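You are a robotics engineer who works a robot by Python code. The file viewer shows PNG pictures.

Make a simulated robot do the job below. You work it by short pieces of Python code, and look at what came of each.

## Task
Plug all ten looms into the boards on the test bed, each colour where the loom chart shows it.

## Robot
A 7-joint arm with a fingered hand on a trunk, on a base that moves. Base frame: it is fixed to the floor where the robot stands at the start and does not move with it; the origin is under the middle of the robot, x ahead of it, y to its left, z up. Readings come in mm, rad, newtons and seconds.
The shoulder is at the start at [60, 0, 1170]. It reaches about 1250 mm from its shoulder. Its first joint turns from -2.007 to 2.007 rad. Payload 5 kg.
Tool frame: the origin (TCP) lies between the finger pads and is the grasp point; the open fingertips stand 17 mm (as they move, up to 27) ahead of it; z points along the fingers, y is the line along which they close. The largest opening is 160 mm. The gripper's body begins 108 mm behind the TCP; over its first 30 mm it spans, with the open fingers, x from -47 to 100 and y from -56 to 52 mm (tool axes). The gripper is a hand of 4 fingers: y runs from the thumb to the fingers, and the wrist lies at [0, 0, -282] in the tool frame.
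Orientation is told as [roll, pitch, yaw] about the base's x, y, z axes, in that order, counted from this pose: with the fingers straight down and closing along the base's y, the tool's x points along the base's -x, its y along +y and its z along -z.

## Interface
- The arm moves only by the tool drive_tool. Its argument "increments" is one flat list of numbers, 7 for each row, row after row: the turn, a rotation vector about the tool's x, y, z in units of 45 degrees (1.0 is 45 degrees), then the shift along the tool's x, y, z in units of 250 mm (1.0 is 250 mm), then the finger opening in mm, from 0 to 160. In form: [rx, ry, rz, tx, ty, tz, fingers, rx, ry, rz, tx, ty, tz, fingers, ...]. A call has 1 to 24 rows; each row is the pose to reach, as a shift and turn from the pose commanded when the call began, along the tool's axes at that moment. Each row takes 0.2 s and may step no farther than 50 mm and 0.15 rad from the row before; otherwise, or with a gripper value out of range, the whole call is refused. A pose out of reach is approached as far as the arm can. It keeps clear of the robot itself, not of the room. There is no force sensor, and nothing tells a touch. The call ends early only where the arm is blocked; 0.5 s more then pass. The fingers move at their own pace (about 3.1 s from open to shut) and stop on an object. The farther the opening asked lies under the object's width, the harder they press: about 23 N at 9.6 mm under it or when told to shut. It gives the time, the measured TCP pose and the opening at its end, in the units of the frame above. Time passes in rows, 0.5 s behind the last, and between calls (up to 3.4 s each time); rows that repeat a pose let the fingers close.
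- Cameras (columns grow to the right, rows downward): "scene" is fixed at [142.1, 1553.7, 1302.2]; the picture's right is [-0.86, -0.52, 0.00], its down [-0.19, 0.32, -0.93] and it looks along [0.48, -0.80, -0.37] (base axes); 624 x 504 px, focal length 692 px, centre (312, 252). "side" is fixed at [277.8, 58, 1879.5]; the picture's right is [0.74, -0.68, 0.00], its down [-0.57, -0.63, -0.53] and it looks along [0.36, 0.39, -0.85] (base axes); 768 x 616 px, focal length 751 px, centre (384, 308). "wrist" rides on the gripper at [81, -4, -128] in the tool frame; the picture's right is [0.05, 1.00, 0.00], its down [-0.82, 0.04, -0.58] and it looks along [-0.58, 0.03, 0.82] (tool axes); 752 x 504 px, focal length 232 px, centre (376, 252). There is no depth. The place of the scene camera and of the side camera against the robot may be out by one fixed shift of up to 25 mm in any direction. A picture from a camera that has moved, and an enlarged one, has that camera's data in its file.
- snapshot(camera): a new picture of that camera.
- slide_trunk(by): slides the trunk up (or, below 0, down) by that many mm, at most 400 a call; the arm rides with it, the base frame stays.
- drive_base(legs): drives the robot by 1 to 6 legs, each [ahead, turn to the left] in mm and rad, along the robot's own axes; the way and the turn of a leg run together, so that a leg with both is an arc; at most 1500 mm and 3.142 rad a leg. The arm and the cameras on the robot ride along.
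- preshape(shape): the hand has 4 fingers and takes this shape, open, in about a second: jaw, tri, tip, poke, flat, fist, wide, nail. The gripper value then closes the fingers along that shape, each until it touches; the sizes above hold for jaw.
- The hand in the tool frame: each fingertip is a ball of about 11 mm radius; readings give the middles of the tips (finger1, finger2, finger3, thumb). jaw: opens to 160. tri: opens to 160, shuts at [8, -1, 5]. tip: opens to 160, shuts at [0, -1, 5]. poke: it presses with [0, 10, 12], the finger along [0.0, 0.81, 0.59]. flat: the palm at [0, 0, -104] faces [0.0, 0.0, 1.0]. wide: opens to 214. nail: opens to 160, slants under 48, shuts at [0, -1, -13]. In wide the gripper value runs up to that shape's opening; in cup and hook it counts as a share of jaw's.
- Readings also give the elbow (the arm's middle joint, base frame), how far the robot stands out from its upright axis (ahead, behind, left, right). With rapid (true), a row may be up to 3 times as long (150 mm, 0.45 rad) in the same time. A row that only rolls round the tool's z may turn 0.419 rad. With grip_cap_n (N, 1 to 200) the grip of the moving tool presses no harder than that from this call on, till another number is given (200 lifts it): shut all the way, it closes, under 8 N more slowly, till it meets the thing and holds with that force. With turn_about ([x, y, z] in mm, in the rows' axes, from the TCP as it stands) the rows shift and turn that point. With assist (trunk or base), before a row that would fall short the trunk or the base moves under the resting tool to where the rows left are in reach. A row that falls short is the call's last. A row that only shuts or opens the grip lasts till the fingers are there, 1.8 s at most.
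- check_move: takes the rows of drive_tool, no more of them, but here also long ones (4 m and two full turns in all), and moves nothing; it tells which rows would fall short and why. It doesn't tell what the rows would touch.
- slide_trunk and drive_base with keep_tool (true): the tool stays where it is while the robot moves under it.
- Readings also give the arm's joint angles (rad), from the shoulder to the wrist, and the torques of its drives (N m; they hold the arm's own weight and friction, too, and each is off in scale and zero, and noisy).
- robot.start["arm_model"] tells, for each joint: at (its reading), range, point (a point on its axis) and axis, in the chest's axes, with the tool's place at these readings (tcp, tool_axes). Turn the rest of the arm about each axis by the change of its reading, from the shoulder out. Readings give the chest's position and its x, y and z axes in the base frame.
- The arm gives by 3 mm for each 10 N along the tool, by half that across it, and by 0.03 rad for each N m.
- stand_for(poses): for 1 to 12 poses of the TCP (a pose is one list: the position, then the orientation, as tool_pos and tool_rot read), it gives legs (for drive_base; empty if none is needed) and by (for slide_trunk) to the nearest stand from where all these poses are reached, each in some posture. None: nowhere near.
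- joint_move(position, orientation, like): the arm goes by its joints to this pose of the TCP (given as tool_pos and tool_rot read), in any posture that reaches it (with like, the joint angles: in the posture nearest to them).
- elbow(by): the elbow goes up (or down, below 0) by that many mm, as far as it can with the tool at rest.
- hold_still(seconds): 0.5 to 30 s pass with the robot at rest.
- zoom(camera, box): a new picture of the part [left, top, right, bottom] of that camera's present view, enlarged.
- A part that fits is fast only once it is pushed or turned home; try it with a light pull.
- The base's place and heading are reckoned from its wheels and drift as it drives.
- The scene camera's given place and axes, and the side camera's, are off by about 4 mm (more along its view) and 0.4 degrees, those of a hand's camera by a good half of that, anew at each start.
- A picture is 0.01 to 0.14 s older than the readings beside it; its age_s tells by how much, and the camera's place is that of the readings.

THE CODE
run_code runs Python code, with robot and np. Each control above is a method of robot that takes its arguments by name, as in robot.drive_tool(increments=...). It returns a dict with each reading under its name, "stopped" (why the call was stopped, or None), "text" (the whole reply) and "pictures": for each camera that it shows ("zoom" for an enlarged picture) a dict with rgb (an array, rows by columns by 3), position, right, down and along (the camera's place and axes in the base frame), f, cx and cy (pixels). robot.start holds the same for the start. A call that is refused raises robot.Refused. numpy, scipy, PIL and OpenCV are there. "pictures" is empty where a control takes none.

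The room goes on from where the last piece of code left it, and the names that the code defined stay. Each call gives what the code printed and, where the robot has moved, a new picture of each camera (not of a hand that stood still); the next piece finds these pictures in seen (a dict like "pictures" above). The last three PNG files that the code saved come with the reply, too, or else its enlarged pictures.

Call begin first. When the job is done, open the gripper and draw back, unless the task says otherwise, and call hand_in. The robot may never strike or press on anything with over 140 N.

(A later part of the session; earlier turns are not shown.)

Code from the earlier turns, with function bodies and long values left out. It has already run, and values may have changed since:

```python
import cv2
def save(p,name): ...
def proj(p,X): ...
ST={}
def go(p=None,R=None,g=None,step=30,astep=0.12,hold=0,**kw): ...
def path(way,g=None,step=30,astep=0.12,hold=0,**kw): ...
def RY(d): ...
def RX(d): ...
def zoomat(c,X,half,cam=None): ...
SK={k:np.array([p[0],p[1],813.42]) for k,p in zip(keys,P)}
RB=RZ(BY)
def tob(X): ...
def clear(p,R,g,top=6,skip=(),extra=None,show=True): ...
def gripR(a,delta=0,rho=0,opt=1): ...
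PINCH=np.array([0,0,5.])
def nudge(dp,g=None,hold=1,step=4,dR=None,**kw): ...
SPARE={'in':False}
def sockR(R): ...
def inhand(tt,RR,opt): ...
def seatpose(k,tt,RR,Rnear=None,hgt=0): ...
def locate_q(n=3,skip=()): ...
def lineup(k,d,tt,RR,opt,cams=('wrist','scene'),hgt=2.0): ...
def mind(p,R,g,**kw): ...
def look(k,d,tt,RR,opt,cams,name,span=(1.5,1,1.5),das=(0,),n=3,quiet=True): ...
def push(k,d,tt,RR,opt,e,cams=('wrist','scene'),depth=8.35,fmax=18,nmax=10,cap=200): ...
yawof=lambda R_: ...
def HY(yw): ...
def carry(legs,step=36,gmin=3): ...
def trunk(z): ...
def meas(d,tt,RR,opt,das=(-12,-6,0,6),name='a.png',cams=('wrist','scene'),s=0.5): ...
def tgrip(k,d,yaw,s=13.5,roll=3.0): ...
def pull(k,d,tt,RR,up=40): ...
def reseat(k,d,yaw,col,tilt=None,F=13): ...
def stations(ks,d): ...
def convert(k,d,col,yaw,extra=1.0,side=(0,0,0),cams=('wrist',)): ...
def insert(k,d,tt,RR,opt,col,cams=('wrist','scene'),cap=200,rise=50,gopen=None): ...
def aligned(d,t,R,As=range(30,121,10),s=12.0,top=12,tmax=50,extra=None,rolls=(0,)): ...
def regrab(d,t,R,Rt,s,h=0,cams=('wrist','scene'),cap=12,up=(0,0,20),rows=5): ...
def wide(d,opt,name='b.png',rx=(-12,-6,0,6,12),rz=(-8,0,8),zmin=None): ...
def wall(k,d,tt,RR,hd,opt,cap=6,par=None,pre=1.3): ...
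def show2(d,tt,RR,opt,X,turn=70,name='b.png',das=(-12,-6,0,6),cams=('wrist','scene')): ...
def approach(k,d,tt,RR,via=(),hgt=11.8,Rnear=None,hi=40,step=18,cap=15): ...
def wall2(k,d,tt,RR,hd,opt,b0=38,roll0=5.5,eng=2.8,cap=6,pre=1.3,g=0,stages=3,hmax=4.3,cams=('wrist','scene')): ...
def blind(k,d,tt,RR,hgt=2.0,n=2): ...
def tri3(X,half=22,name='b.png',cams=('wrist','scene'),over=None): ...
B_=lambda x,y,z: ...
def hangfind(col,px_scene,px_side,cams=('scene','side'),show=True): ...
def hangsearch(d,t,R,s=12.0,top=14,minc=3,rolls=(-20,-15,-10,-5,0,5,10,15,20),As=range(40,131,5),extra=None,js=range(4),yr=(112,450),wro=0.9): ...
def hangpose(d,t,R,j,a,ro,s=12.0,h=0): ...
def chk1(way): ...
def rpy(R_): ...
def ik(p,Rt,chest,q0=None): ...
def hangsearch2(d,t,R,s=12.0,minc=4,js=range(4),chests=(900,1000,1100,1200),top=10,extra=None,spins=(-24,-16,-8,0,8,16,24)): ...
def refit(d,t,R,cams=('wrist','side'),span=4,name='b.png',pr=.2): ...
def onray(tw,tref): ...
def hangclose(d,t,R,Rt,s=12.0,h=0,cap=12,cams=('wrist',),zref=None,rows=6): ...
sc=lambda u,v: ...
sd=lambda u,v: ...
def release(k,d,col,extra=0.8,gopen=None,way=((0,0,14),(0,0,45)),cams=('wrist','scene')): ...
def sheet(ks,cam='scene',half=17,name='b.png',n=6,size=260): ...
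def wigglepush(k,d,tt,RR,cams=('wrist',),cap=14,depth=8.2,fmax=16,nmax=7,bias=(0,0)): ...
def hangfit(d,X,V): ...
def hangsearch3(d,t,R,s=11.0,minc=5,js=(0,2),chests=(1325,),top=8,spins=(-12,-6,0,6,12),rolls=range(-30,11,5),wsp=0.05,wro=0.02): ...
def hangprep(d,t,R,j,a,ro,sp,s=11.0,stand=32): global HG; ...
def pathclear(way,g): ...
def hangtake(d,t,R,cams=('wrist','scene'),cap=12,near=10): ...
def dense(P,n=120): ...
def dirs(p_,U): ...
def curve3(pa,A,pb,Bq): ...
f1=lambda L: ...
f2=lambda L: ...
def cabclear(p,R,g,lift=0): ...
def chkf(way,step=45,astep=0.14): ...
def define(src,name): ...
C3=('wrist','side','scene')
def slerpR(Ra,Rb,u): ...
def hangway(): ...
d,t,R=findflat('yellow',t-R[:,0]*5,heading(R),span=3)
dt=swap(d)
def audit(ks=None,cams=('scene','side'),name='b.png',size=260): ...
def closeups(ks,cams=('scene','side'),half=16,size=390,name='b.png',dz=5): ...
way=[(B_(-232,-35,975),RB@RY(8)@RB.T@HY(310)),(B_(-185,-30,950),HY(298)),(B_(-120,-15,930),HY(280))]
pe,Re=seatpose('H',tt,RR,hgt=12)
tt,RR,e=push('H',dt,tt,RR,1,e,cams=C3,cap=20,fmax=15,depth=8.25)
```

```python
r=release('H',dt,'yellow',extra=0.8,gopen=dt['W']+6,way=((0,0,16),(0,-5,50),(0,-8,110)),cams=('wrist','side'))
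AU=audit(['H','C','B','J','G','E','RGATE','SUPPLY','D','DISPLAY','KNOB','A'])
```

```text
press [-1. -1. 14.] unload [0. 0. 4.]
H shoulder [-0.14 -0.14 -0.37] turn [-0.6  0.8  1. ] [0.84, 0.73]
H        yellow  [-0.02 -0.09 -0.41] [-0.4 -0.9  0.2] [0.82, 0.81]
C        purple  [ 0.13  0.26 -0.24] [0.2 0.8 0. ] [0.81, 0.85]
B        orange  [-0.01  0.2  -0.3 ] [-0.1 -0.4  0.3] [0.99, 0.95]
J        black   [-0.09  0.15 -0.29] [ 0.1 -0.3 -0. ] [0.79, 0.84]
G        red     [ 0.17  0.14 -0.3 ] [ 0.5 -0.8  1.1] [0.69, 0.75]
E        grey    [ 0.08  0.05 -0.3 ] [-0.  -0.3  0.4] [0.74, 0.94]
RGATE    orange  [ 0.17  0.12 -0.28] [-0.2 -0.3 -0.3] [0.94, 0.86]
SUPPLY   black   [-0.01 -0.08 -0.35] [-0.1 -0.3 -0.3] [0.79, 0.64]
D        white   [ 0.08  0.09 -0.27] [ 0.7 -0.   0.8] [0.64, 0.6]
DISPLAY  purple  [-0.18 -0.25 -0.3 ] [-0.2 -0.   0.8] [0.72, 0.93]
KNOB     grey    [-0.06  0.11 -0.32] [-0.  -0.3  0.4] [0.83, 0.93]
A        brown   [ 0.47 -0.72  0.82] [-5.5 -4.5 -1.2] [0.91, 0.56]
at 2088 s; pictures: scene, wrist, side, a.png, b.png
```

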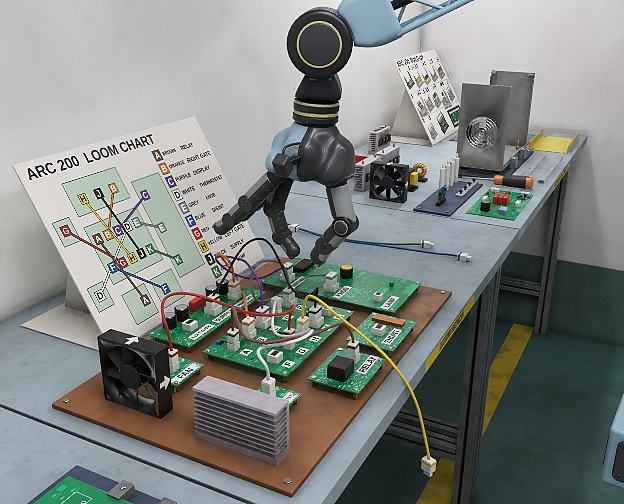

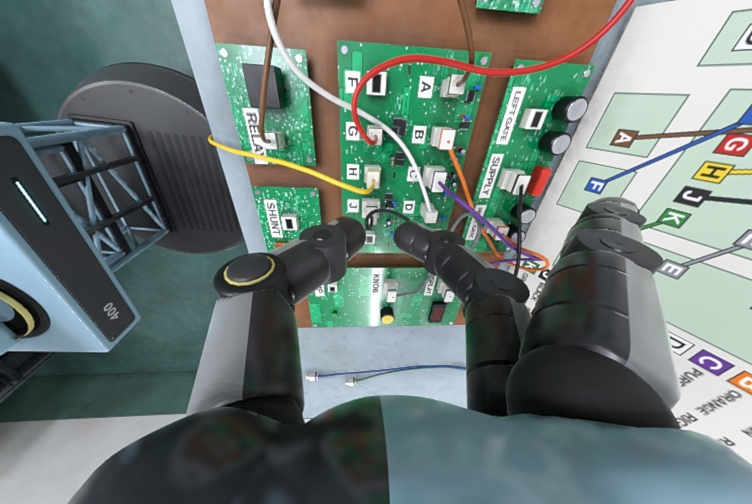

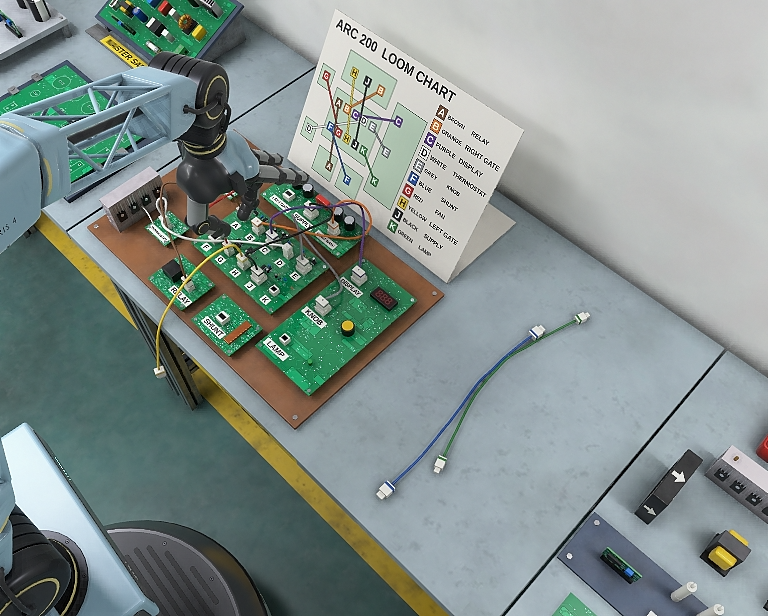

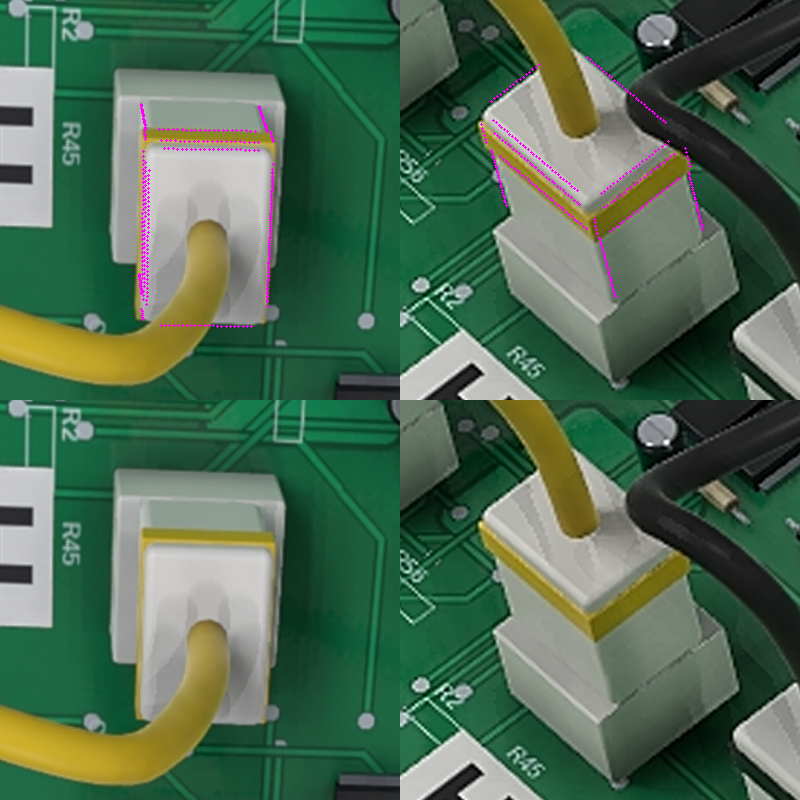

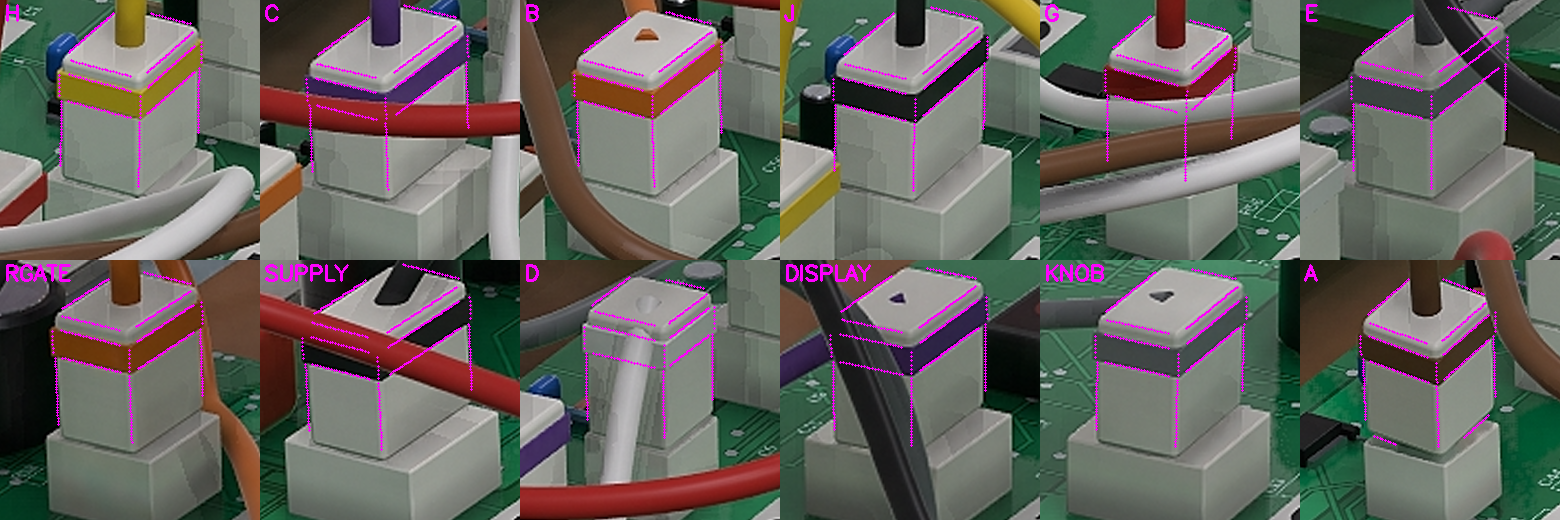

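```python
go(B_(-80,-20,985),HY(274),step=20)
for g_ in (14,10,6,2.5):
    nudge([0,0,0],g=g_,hold=4); print(g_,ST['r']['grip_width'],ST['r']['fingertips'])
nudge([0,0,0],g=20,hold=4); print(ST['r']['fingertips'])
```

```text
14 12.7 [[29.7, 124.7, -15.1], [0.6, 17.2, 6.6], [-30.3, 123.8, -14.7], [-0.2, -19.5, 3.7]]
10 9.8 [[29.7, 124.7, -15.1], [0.0, 15.7, 6.1], [-29.7, 121.3, -11.3], [-0.2, -17.5, 4.0]]
6 5.9 [[29.9, 123.6, -15.6], [0.0, 12.7, 5.8], [-30.0, 122.0, -11.4], [0.0, -16.7, 3.4]]
2.5 0.0 [[30.2, 100.9, 2.3], [0.4, 7.0, 6.3], [-29.5, 101.0, 1.4], [-0.1, -9.0, 2.9]]
[[30.1, 126.0, -14.4], [0.2, 20.9, 5.9], [-30.5, 124.6, -14.5], [0.0, -23.5, 4.7]]
at 2097 s; pictures: scene, wrist, side
```

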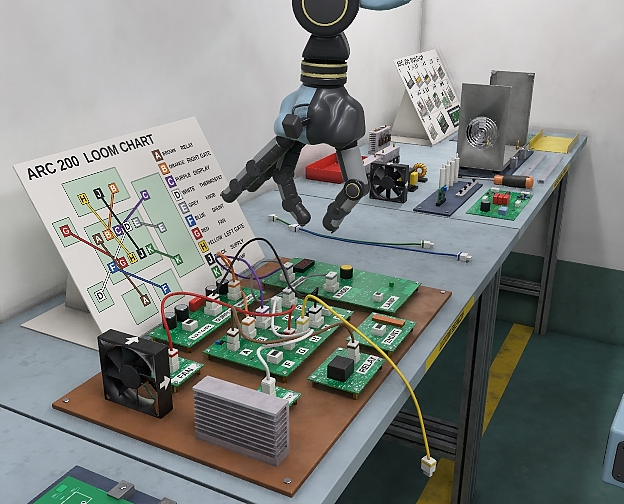

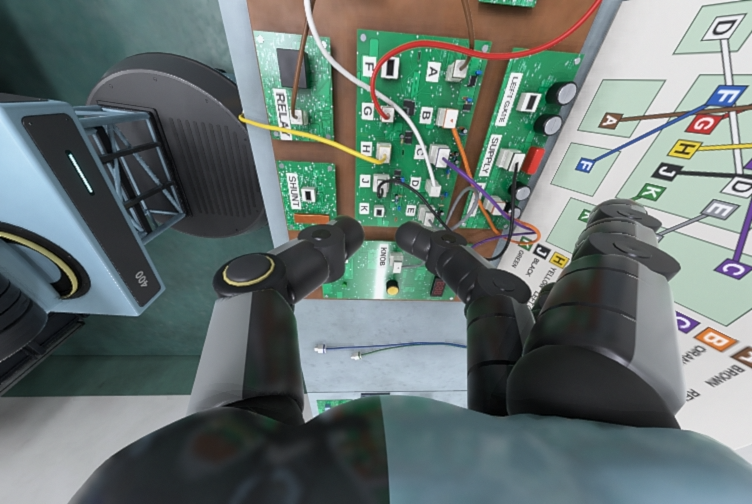

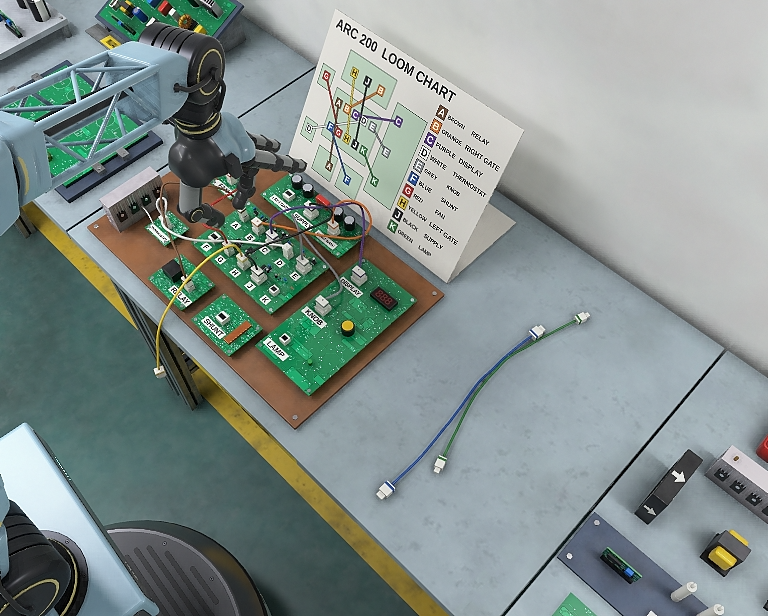

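```python
X,V=hangfind('yellow',(429,465),(160,372)); t,R=hangfit(d,X,V); print(tob(t),R[:,0]@RB)
print('t'); o1=hangsearch3(d,t,R,js=(1,3),top=4)
print('w'); o0=hangsearch3(d,t,R,js=(0,2),top=6)
```

```text
[-278.25   20.19  662.86]
bed [-277.69   19.91  654.12] heading -87 slant 89 roll 20 [0.88, 0.82]
W axis at -17
[-277.69   19.91  654.12] [-0.   -0.01 -1.  ]
t
(10.5, 1, 't', 80, -5, 0, 'yaw 163 tilt 10', (8.0, 'table', 'palm25')) [(1325, [-0.99, 1.37, -0.2, 2.15, -0.07, -0.45, 2.87])]
(12.0, 1, 't', 80, -10, 0, 'yaw 163 tilt 12', (12.6, 'table', 'tprox')) [(1325, [-0.96, 1.38, -0.2, 2.18, -0.12, -0.59, 2.88])]
(12.3, 1, 't', 80, -5, -6, 'yaw 169 tilt 10', (7.7, 'relb', 'cam')) [(1325, [-0.98, 1.37, -0.2, 2.15, -0.09, -0.47, 2.78])]
(13.8, 1, 't', 80, -10, -6, 'yaw 169 tilt 12', (10.4, 'relb', 'cam')) [(1325, [-0.94, 1.39, -0.2, 2.18, -0.15, -0.61, 2.79])]
w
(44.8, 2, 'w', 115, -30, 6, 'yaw 427 tilt 36', (5.8, 'table', 'tprox')) [(1325, [-1.21, 1.58, -0.2, 2.23, 0.35, -1.07, -1.63])]
(45.2, 2, 'w', 110, -30, 12, 'yaw 421 tilt 33', (6.8, 'table', 'tprox')) [(1325, [-1.24, 1.53, -0.2, 2.2, 0.44, -0.87, -1.65])]
(49.7, 2, 'w', 120, -25, 12, 'yaw 421 tilt 36', (8.6, 'table', 'tprox')) [(1325, [-1.17, 1.59, -0.2, 2.24, 0.29, -1.15, -1.51])]
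at 2097 s; pictures: b.png, a.png
```

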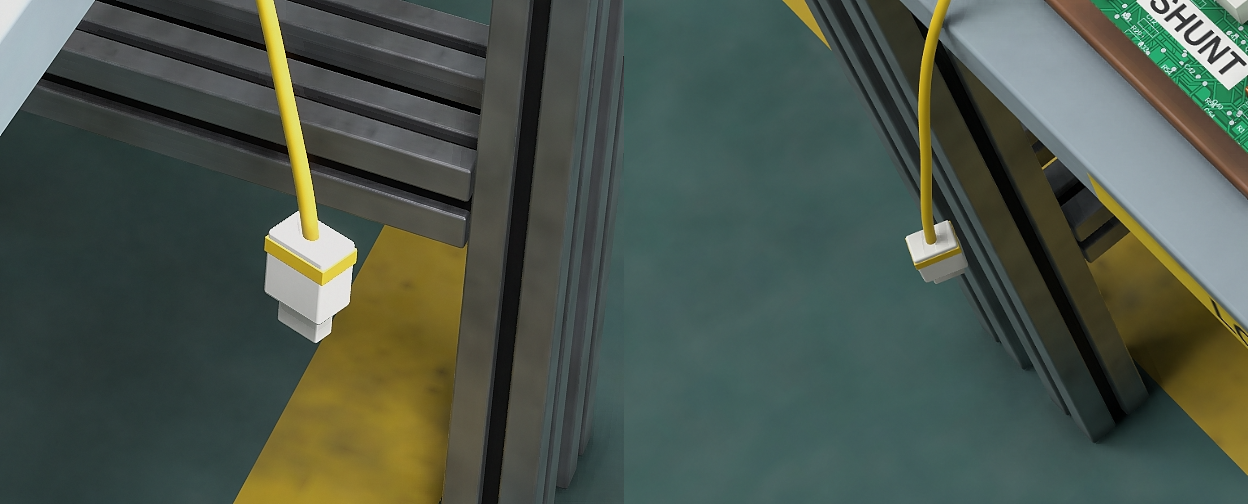

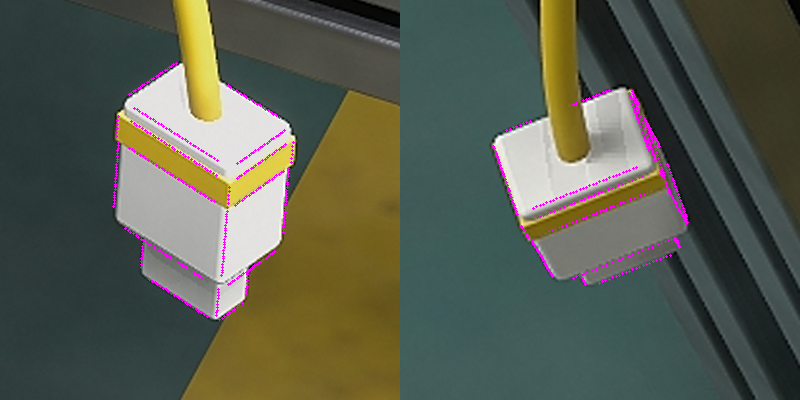

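```python
o0=hangsearch3(d,t,R,js=(0,2),top=8,spins=(6,12,15,18),wsp=0.03,s=11.5)
for a_ in (100,105,110,115):
    RR_=(gripR(a_,0,0,1)@RX(-3)).T; tt_=PINCH+RR_@[11.5,0,0]
    for k,yw in (('SHUNT',364),('SHUNT',184),('LGATE',184)):
        pe,Re=seatpose(k,tt_,RR_,Rnear=HY(yw),hgt=0); SPARE['in']=True; m1=mind(pe,Re,12,skip=('s'+k,)); SPARE['in']=False; m2=mind(pe,Re,d['W']+7,skip=('s'+k,)); print(a_,k,yw,m1,m2)
```

```text
(39.8, 2, 'w', 105, -30, 15, 'yaw 418 tilt 31', (5.0, 'table', 'tprox')) [(1325, [-1.25, 1.48, -0.2, 2.18, 0.51, -0.71, -1.72])]
(42.2, 2, 'w', 110, -25, 18, 'yaw 415 tilt 29', (5.2, 'table', 'tprox')) [(1325, [-1.19, 1.49, -0.2, 2.21, 0.36, -0.82, -1.56])]
(42.3, 2, 'w', 110, -30, 12, 'yaw 421 tilt 33', (6.7, 'table', 'tprox')) [(1325, [-1.24, 1.52, -0.2, 2.2, 0.44, -0.87, -1.65])]
(42.7, 2, 'w', 105, -30, 18, 'yaw 415 tilt 31', (6.8, 'table', 'tprox')) [(1325, [-1.25, 1.48, -0.2, 2.16, 0.55, -0.67, -1.7])]
(44.1, 2, 'w', 115, -30, 6, 'yaw 427 tilt 36', (5.8, 'table', 'tprox')) [(1325, [-1.21, 1.58, -0.2, 2.23, 0.35, -1.07, -1.63])]
(44.2, 2, 'w', 115, -25, 15, 'yaw 418 tilt 33', (6.9, 'table', 'tprox')) [(1325, [-1.19, 1.54, -0.2, 2.23, 0.32, -0.99, -1.53])]
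(44.2, 2, 'w', 120, -15, 18, 'yaw 415 tilt 32', (5.8, 'table', 'tprox')) [(1325, [-1.03, 1.55, -0.2, 2.25, 0.08, -1.15, -1.46])]
(44.8, 2, 'w', 120, -20, 15, 'yaw 418 tilt 34', (6.4, 'table', 'tprox')) [(1325, [-1.1, 1.57, -0.2, 2.25, 0.18, -1.15, -1.49])]
100 SHUNT 364 (6.8, 'shb', 'tnail') (3.2, 'shunt', 'tnail')
100 SHUNT 184 (3.9, 'sLAMP', 'spn30') (6.5, 'shb', 'tnail')
100 LGATE 184 (-7.0, 'cap-46', 'spn30') (3.3, 'pSUPPLY', 'fj')
105 SHUNT 364 (6.5, 'relb', 'spn30') (3.1, 'shunt', 'tnail')
105 SHUNT 184 (2.8, 'sLAMP', 'sp30') (6.2, 'shb', 'tnail')
105 LGATE 184 (-7.7, 'cap-46', 'sp30') (3.0, 'pSUPPLY', 'fj')
110 SHUNT 364 (3.7, 'relb', 'spn30') (3.0, 'shunt', 'tnail')
110 SHUNT 184 (1.3, 'sLAMP', 'sp30') (6.0, 'shb', 'tnail')
110 LGATE 184 (-7.7, 'cap-46', 'sp30') (1.3, 'chart', 'cam')
115 SHUNT 364 (1.0, 'relb', 'spn30') (3.0, 'shunt', 'tnail')
115 SHUNT 184 (0.5, 'sLAMP', 'sp30') (6.0, 'shb', 'tnail')
115 LGATE 184 (-12.8, 'chart', 'cam') (-12.8, 'chart', 'cam')
at 2097 s; pictures: none, as the robot has not moved
```

```python
p_,Rt_,_,_=tgrip('LGATE',d,360,12.5); SPARE['in']=True; clear(p_,Rt_,12,skip=('sLGATE',),top=5); SPARE['in']=False; clear(p_,Rt_,d['W']+6,skip=('sLGATE',),top=5)
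HG=hangprep(d,t,R,2,107,-30,15,s=11.5)
carry([[(B_(-140,-80,985),340)],[(B_(-200,-130,960),410)]],step=30,gmin=0)
go(B_(-215,-130,905),HY(412),step=25,g=d['W']+12); print(ST['q'])
trunk(1200); trunk(1330)
way=hangway()
```

```text
[(4.4, 'pFAN', 'sp30'), (8.2, 'supb', 'tnail'), (9.8, 'sFAN', 'spn30'), (9.9, 'supb', 'fnail'), (10.6, 'cap46', 'ttip')]
[(6.7, 'pSUPPLY', 'tj'), (6.7, 'pSUPPLY', 'tmid'), (7.6, 'pSUPPLY', 'ttip'), (7.9, 'supb', 'tnail'), (10.2, 'supb', 'fnail')]
[(6.8, 'table', 'tprox'), (52.9, 'bed', 'tprox')]
back [-0.58 -0.81  0.  ] yaw 418.2543119294144
g 19.9 g 19.9 [ 0.02 -0.06  0.24  2.21  0.05  1.02 -2.29]
trunk None 1196.9 [-0.07  0.48  0.18  2.41 -0.19  0.29 -2.07]
trunk None 1331.5 [-0.18  0.8   0.05  2.36 -0.52  0.01 -1.75]
every row is in reach (21.4, 'table', 'tprox')
at 2110 s; pictures: scene, wrist, side
```

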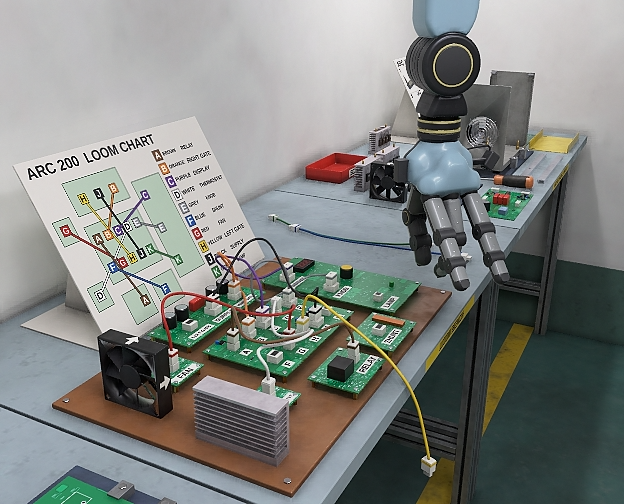

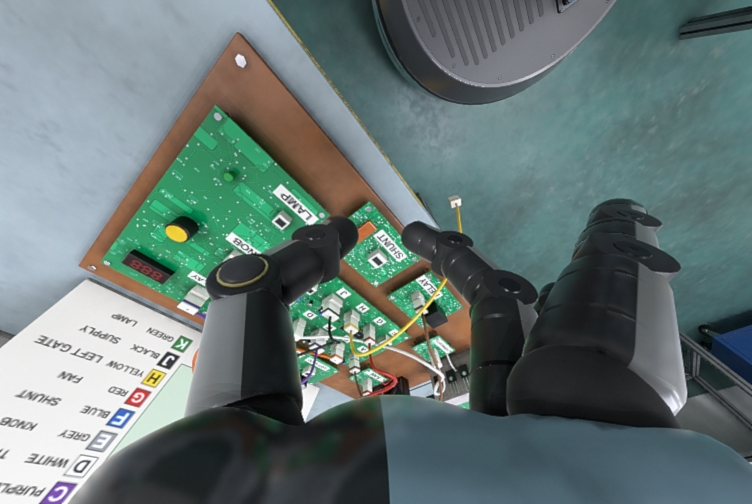

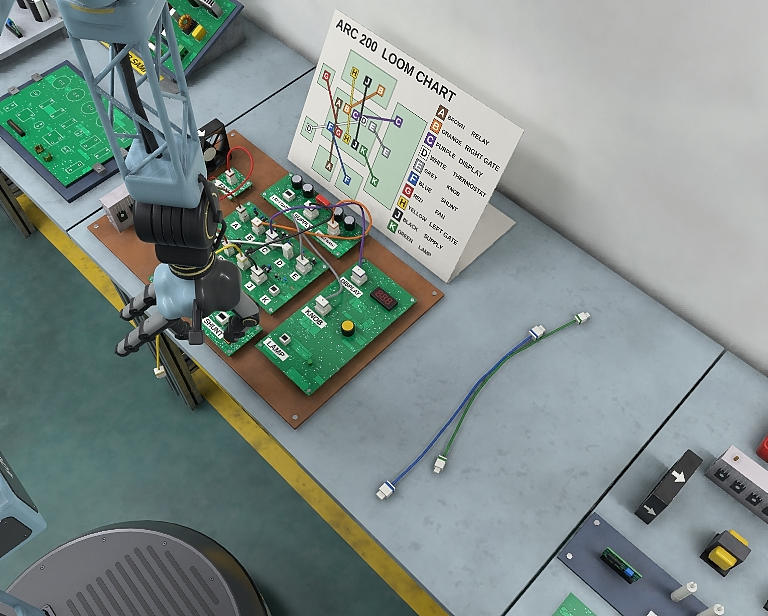

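```python
g=HG['dd']['W']+12
path(way[:2],g=g,step=22); go(*way[2],step=14,hold=4); print(ST['q'])
t2,R2,of,q=refit(d,t,R,cams=('wrist','scene','side'),name='a.png'); print(tob(t2),q)
```

```text
[-1.22  1.53 -0.17  2.22  0.49 -0.84 -1.67]
moved [-0.02  0.08 -0.02] [0.9, 0.85, 0] [0.18 0.   0.02] turn [-0.7  0.8 -0.4]
[-277.7    19.99  654.1 ] [0.9, 0.85, 0]
at 2115 s; pictures: scene, wrist, side, a.png
```

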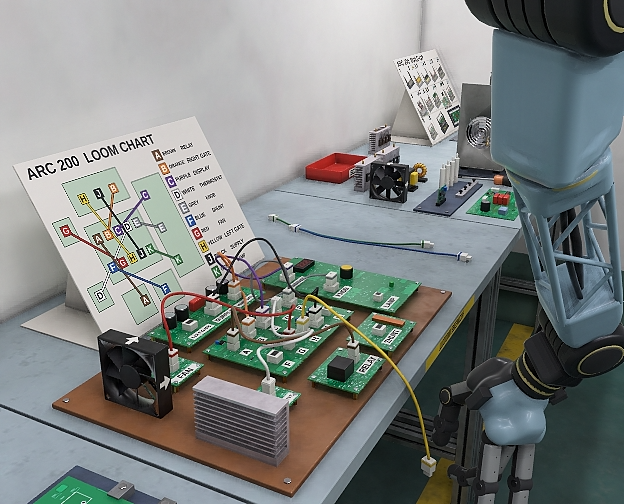

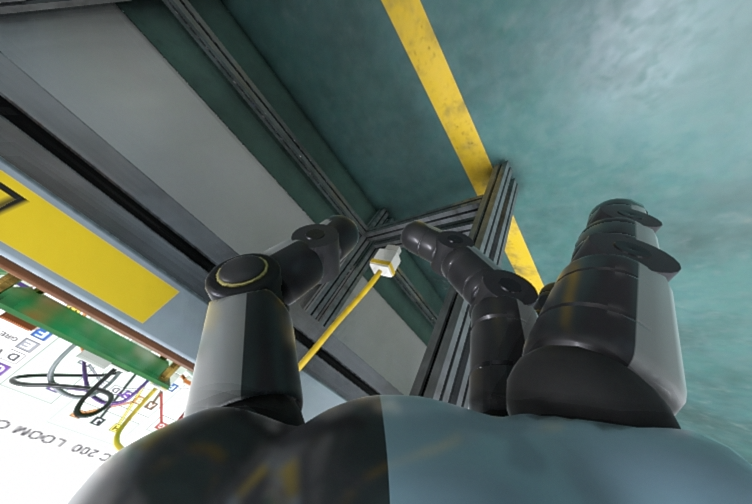

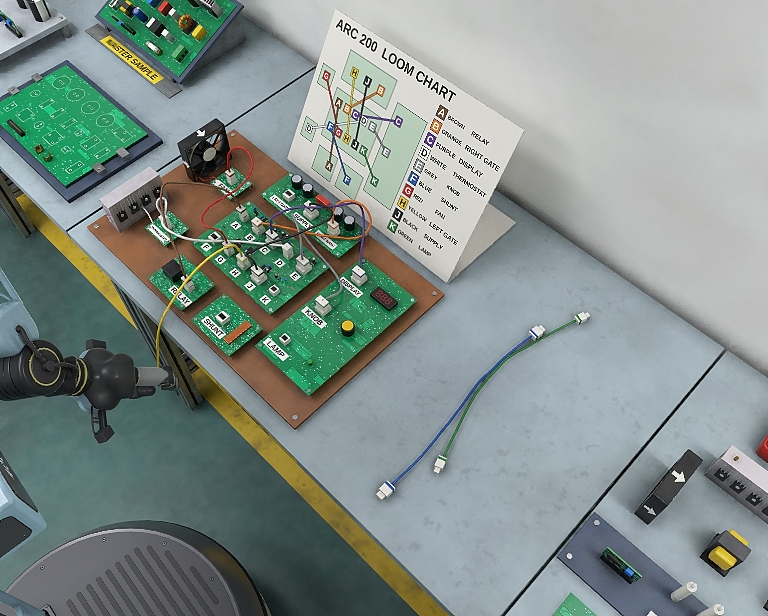

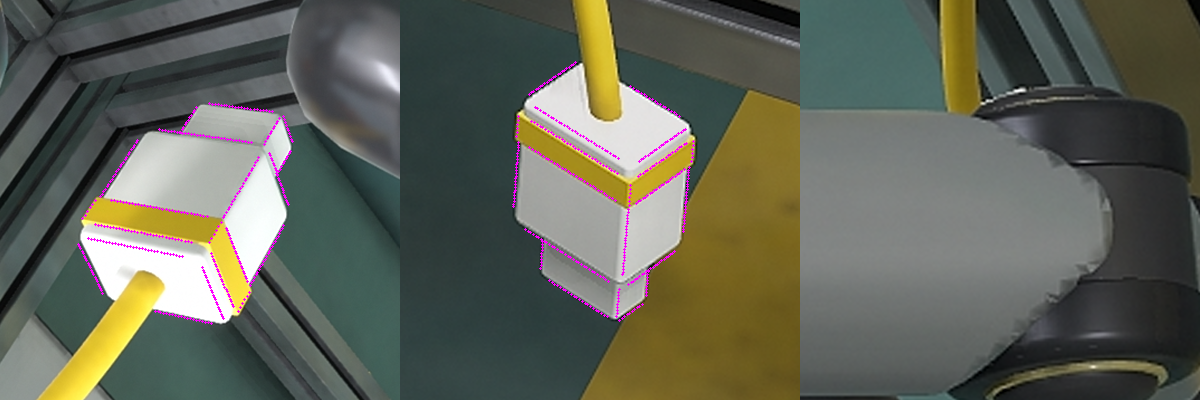

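```python
HG['s']=10.0
dd,tt,RR=hangtake(d,t,R,cams=('wrist','scene'))
print(inhand(tt,RR,1),ST['r']['fingertips'],ST['q'])
```

```text
moved [-0.01  0.05 -0.02] [0.9, 0.86] [0.14 0.01 0.05] turn [-0.7  0.9 -0.3]
moved [ 0.03 -0.17 -0.17] [0.8, 0.82] [-0.44 -0.13 -0.01] turn [ 0.3 -0.3 -0. ]
to go [-9.42  1.46  3.08]
closed 13.3 tips 34.9
[(-2.5, [0.78, 0.28]), (-0.9, [0.88, 0.28]), (-0.0, [0.84, 0.83]), (1.6, [0.89, 0.3]), (1.6, [0.89, 0.29])]
a 109 s 8.9 h -1.0 y [0.02 1.   0.02] [0.84, 0.83]
(np.float64(108.78624117672682), array([-8.9 , -1.49, -0.99])) [[30.5, 95.3, 4.0], [0.0, 17.6, 5.6], [-29.4, 95.0, 3.7], [0.3, -17.3, 3.8]] [-1.24  1.48 -0.17  2.22  0.51 -0.79 -1.69]
at 2121 s; pictures: scene, wrist, side, a.png, b.png
```

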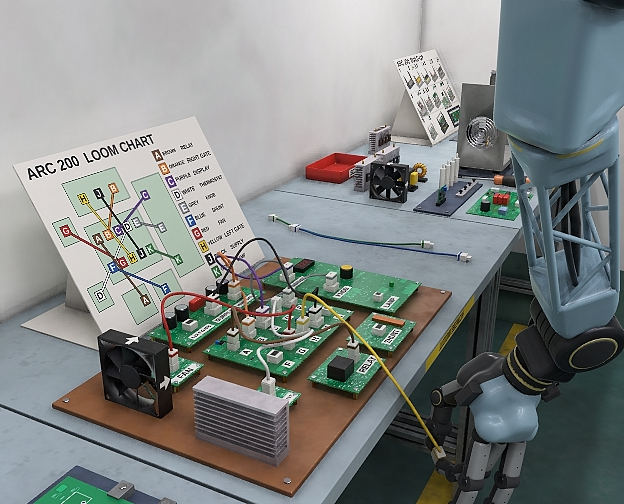

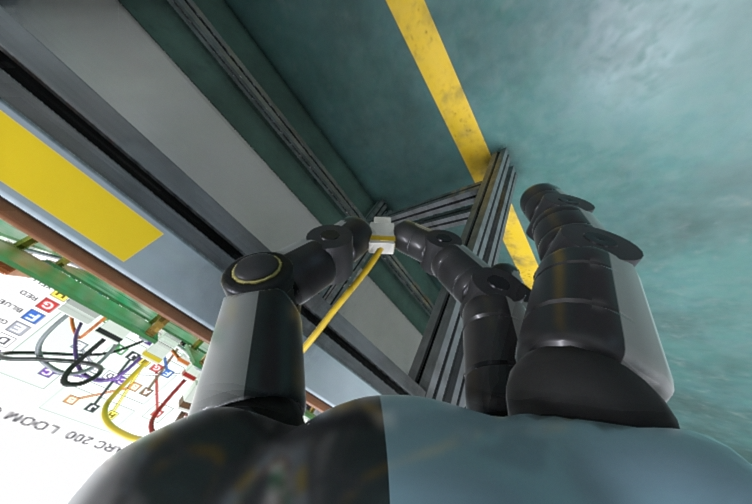

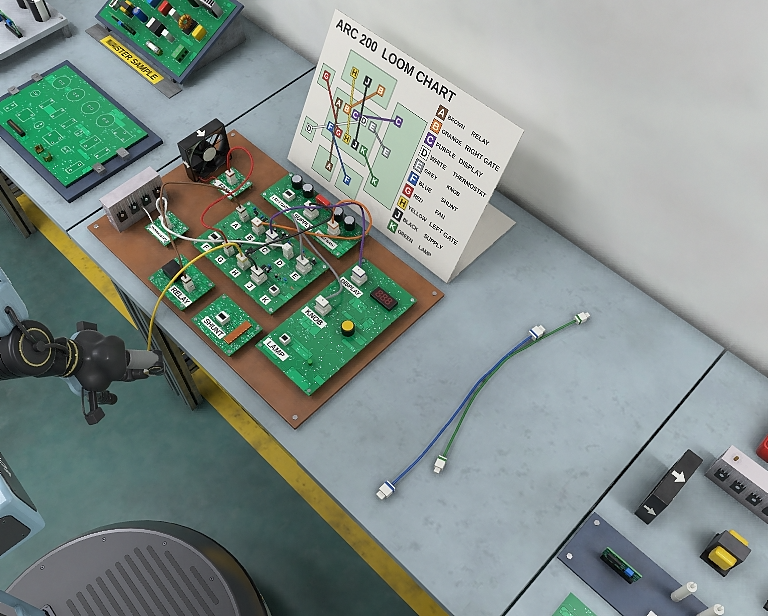

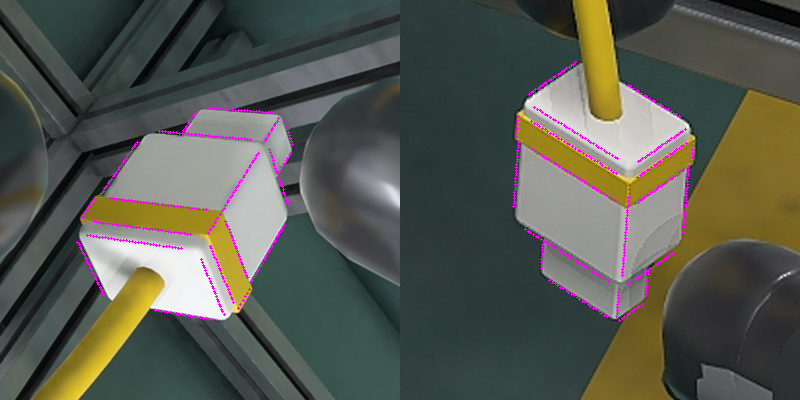

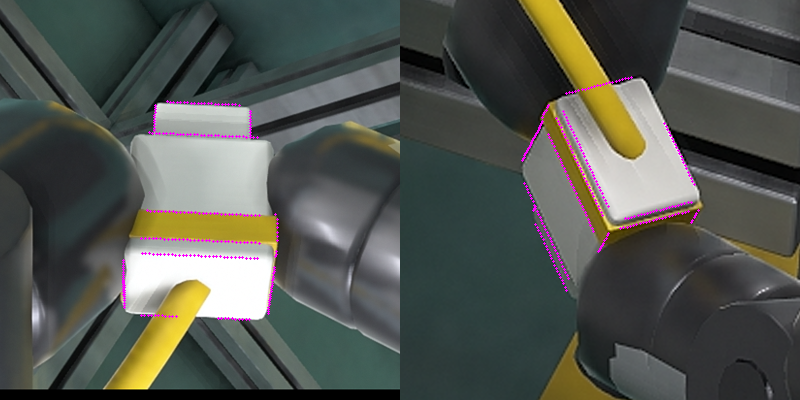

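```python
Rt=ST['R'].copy(); Rv=HY(410); SPARE['in']=True
way=[(B_(-305,5,765),slerpR(Rv,Rt,0.7)),(B_(-295,-40,835),slerpR(Rv,Rt,0.35)),(B_(-235,-95,885),HY(400)),(B_(-185,-110,900),HY(385))]
print(chk1(way),pathclear(way,12))
assert chk1(way).startswith('every')
path(way,step=16,hold=1); print(ST['q'],ST['r']['grip_width'])
```

```text
every row is in reach (24.7, 'table', 'tprox')
[-0.2   0.82  0.07  2.29 -0.2   0.04 -1.57] 12.7
at 2126 s; pictures: scene, wrist, side
```

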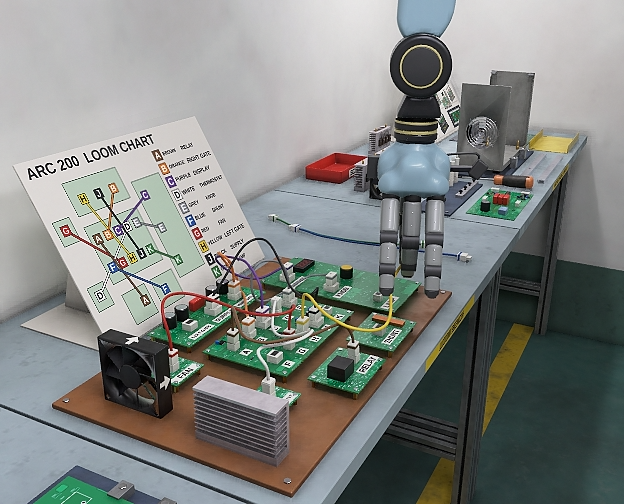

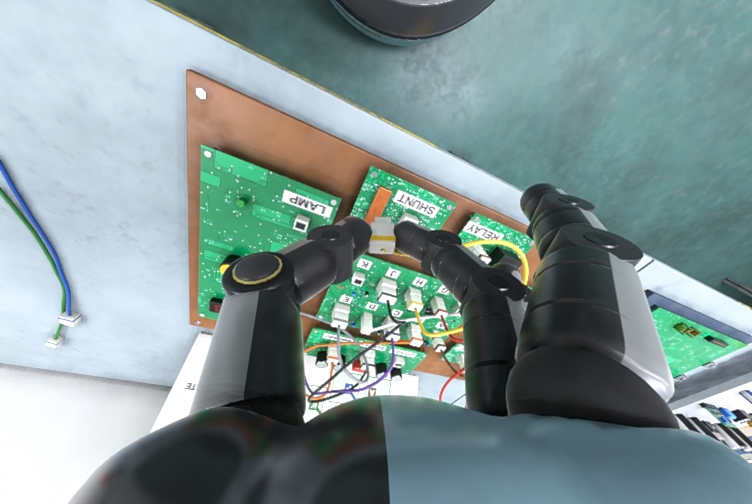

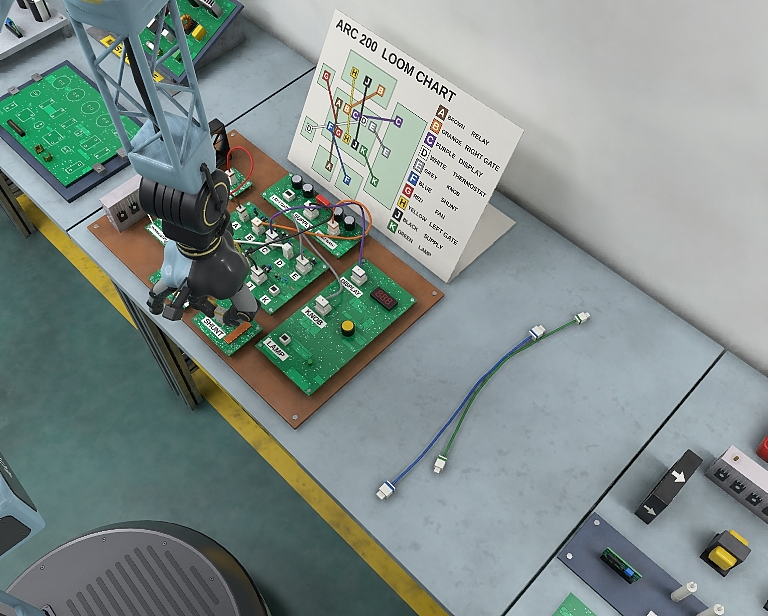

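```python
go(B_(-160,-100,895),HY(372),step=15); trunk(1100); trunk(870); locate_q()
tt,RR=meas(d,tt,RR,1,das=(-6,0,6),s=0.7,cams=('wrist','side'))
approach('SHUNT',d,tt,RR,via=[(B_(-165,-85,885),None)],hgt=12,hi=22,step=10,cap=14); print(ST['q'])
tt,RR,e,rv=look('SHUNT',d,tt,RR,1,C3,'a.png',span=(2.5,1.5,2.5),das=(-4,0,4))
tri3(SK['SHUNT']+[0,40,22],half=70,cams=('scene','side'));
```

```text
trunk None 1098.2 [-0.13  0.35  0.15  2.28 -0.01  0.52 -1.51]
trunk None 869.6 [-0.14  0.02  0.12  2.07  0.05  1.05 -1.55]
bed [-162.31  -97.61  880.04] n [-0.33  0.01 -0.94] [0.87, 0.86] a=108.8 pinch [-9.11 -1.45 -1.42] y [0.02 1.   0.03] g 12.7
seat clear [(-3.4, 'relb', 'spn30'), (-2.3, 'relb', 'sp30'), (4.5, 'shb', 'fnail'), (4.9, 'shb', 'tnail')]
[-0.19 -0.06  0.27  2.33 -0.24  0.58 -0.98]
nose [-0.1  -0.24  3.35] turn [-0.6  0.9 -0. ] [0.79, 0.27, 0] a 110 s 10.2 h -2.7 g 12.7 fix 1
at 2137 s; pictures: scene, wrist, side, a.png, b.png
```

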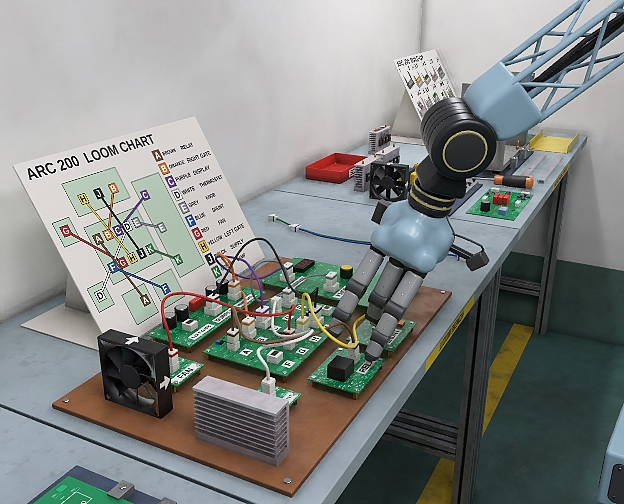

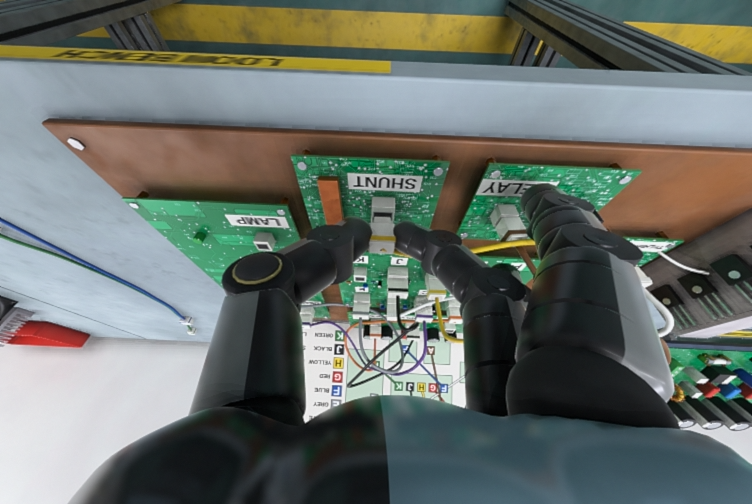

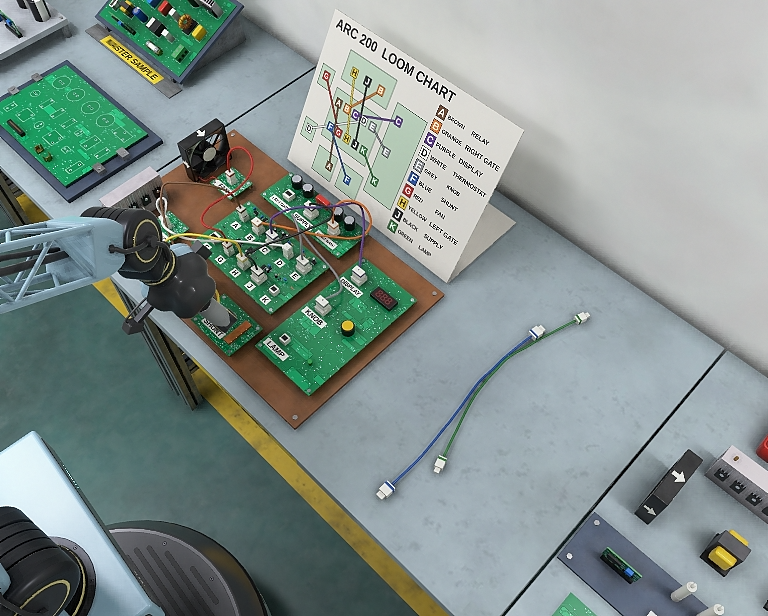

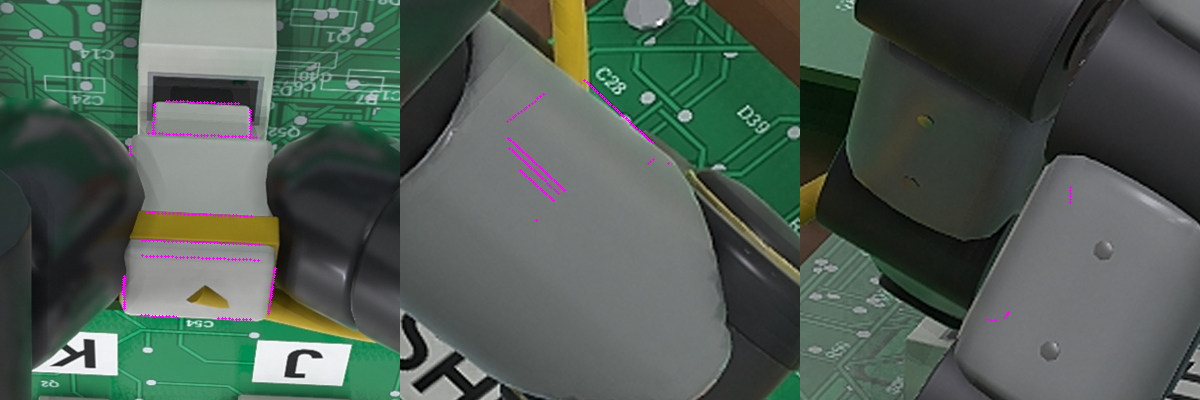

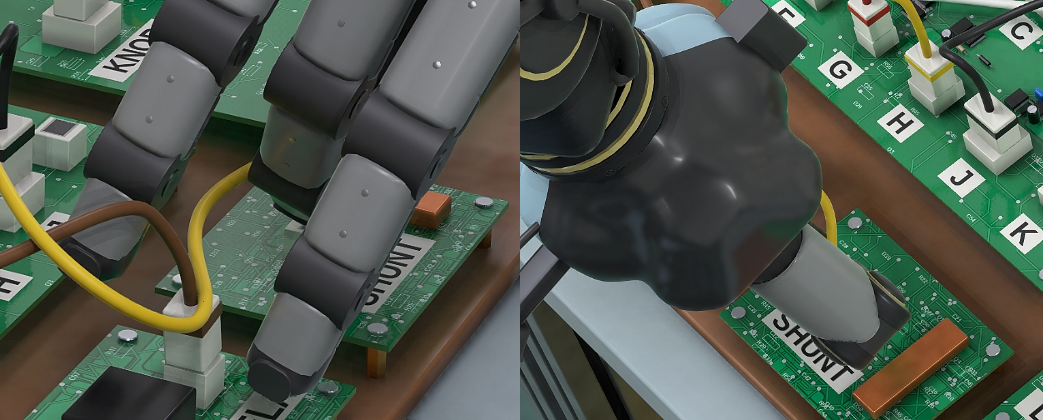

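```python
tt=PINCH-RR@np.array([-9.05,-1.45,-1.3])
tt,RR,e,rv=look('SHUNT',d,tt,RR,1,('wrist',),'a.png',span=(1,1,1))
t_,R_=ST['plug']; c=t_+R_[:,0]*d['l']; dR=RB@RX(2.5)@RB.T@sockR(R_)@R_.T
go(SK['SHUNT']+[0,0,2]+dR@(ST['p']-c),dR@ST['R'],step=3,astep=0.04,hold=1)
tt,RR,e,rv=look('SHUNT',d,tt,RR,1,('wrist',),'a.png',span=(1,1,1))
SPARE['in']=True; clear(ST['p']-[0,0,e[2]+6],ST['R'],12,skip=('sSHUNT',),top=4);
```

```text
nose [-1.34 -0.37  4.57] turn [-0.6  0.3 -1.4] [0.8] a 109 s 9.1 h -1.2 g 12.7 fix 1
nose [ 0.61 -1.01  1.56] turn [2.6 0.2 0.1] [0.82] a 109 s 9.0 h -1.2 g 12.7 fix 1
[(1.8, 'relb', 'spn30'), (4.7, 'relb', 'sp30'), (5.4, 'shunt', 'tnail'), (5.6, 'shb', 'tnail')]
at 2138 s; pictures: scene, wrist, side, a.png
```

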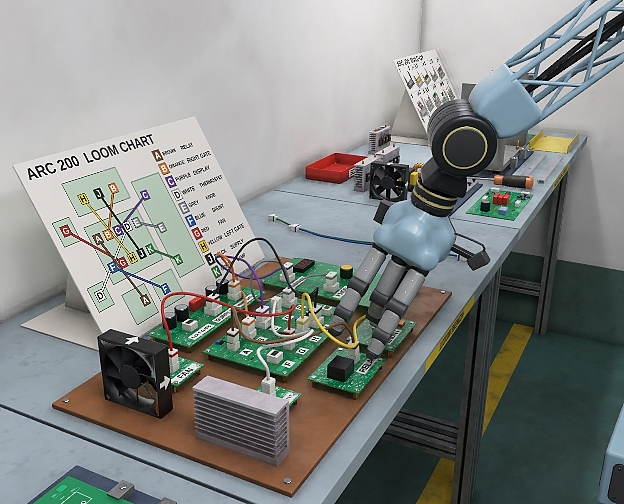

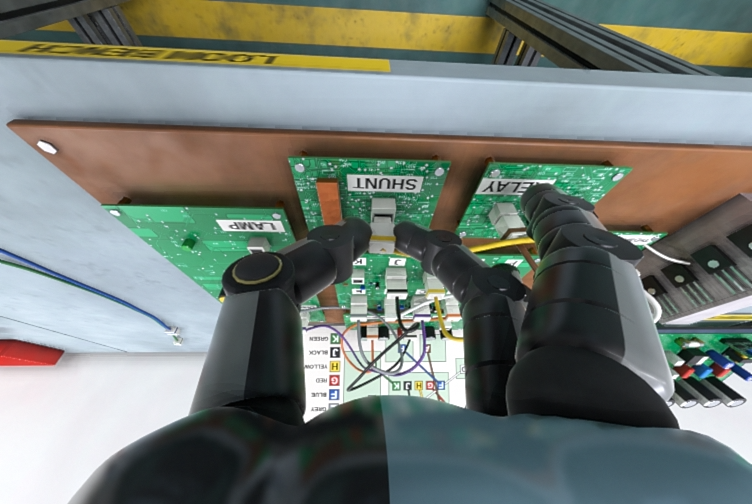

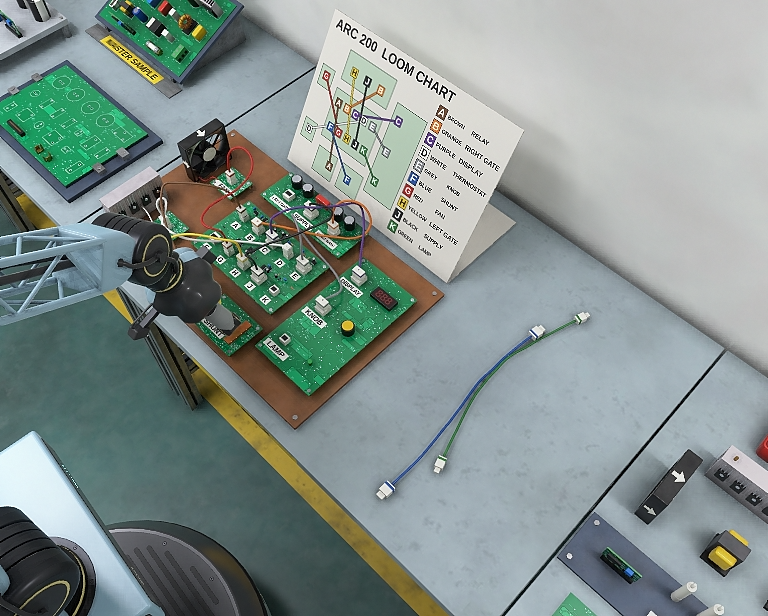

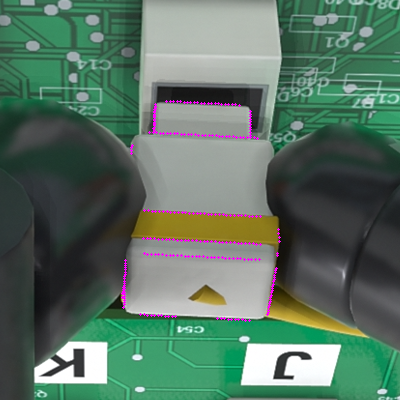

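```python
tt,RR,e=wigglepush('SHUNT',d,tt,RR,cams=('wrist',),cap=16,depth=5.3,fmax=12,nmax=5,bias=(0,0.2))
```

```text
blind True [ 0.61 -1.01  1.56] [2.6 0.2 0.1]
nose [ 1.1   0.47 -2.08] turn [ 2.6 -2.2 -0. ] [0.8] a 107 s 8.8 h -1.4 g 12.7 fix 1
   F [-0. -1.  4.]
nose [ 0.51  0.18 -3.2 ] turn [ 2.8 -3.2  0.4] [0.79] a 106 s 8.7 h -1.5 g 12.5 fix 1
   F [ 0. -0.  8.]
nose [ 1.36 -0.44 -4.99] turn [ 0.9 -2.3 -1. ] [0.82] a 107 s 8.5 h -1.5 g 12.5 fix 1
   F [-0. -0. 10.]
nose [ 1.3  -0.21 -7.78] turn [ 1.2 -3.7 -0.6] [0.78] a 105 s 8.4 h -1.7 g 12.5 fix 1
   F [-1. -1. 11.]
at 2142 s; pictures: scene, wrist, side, a.png
```

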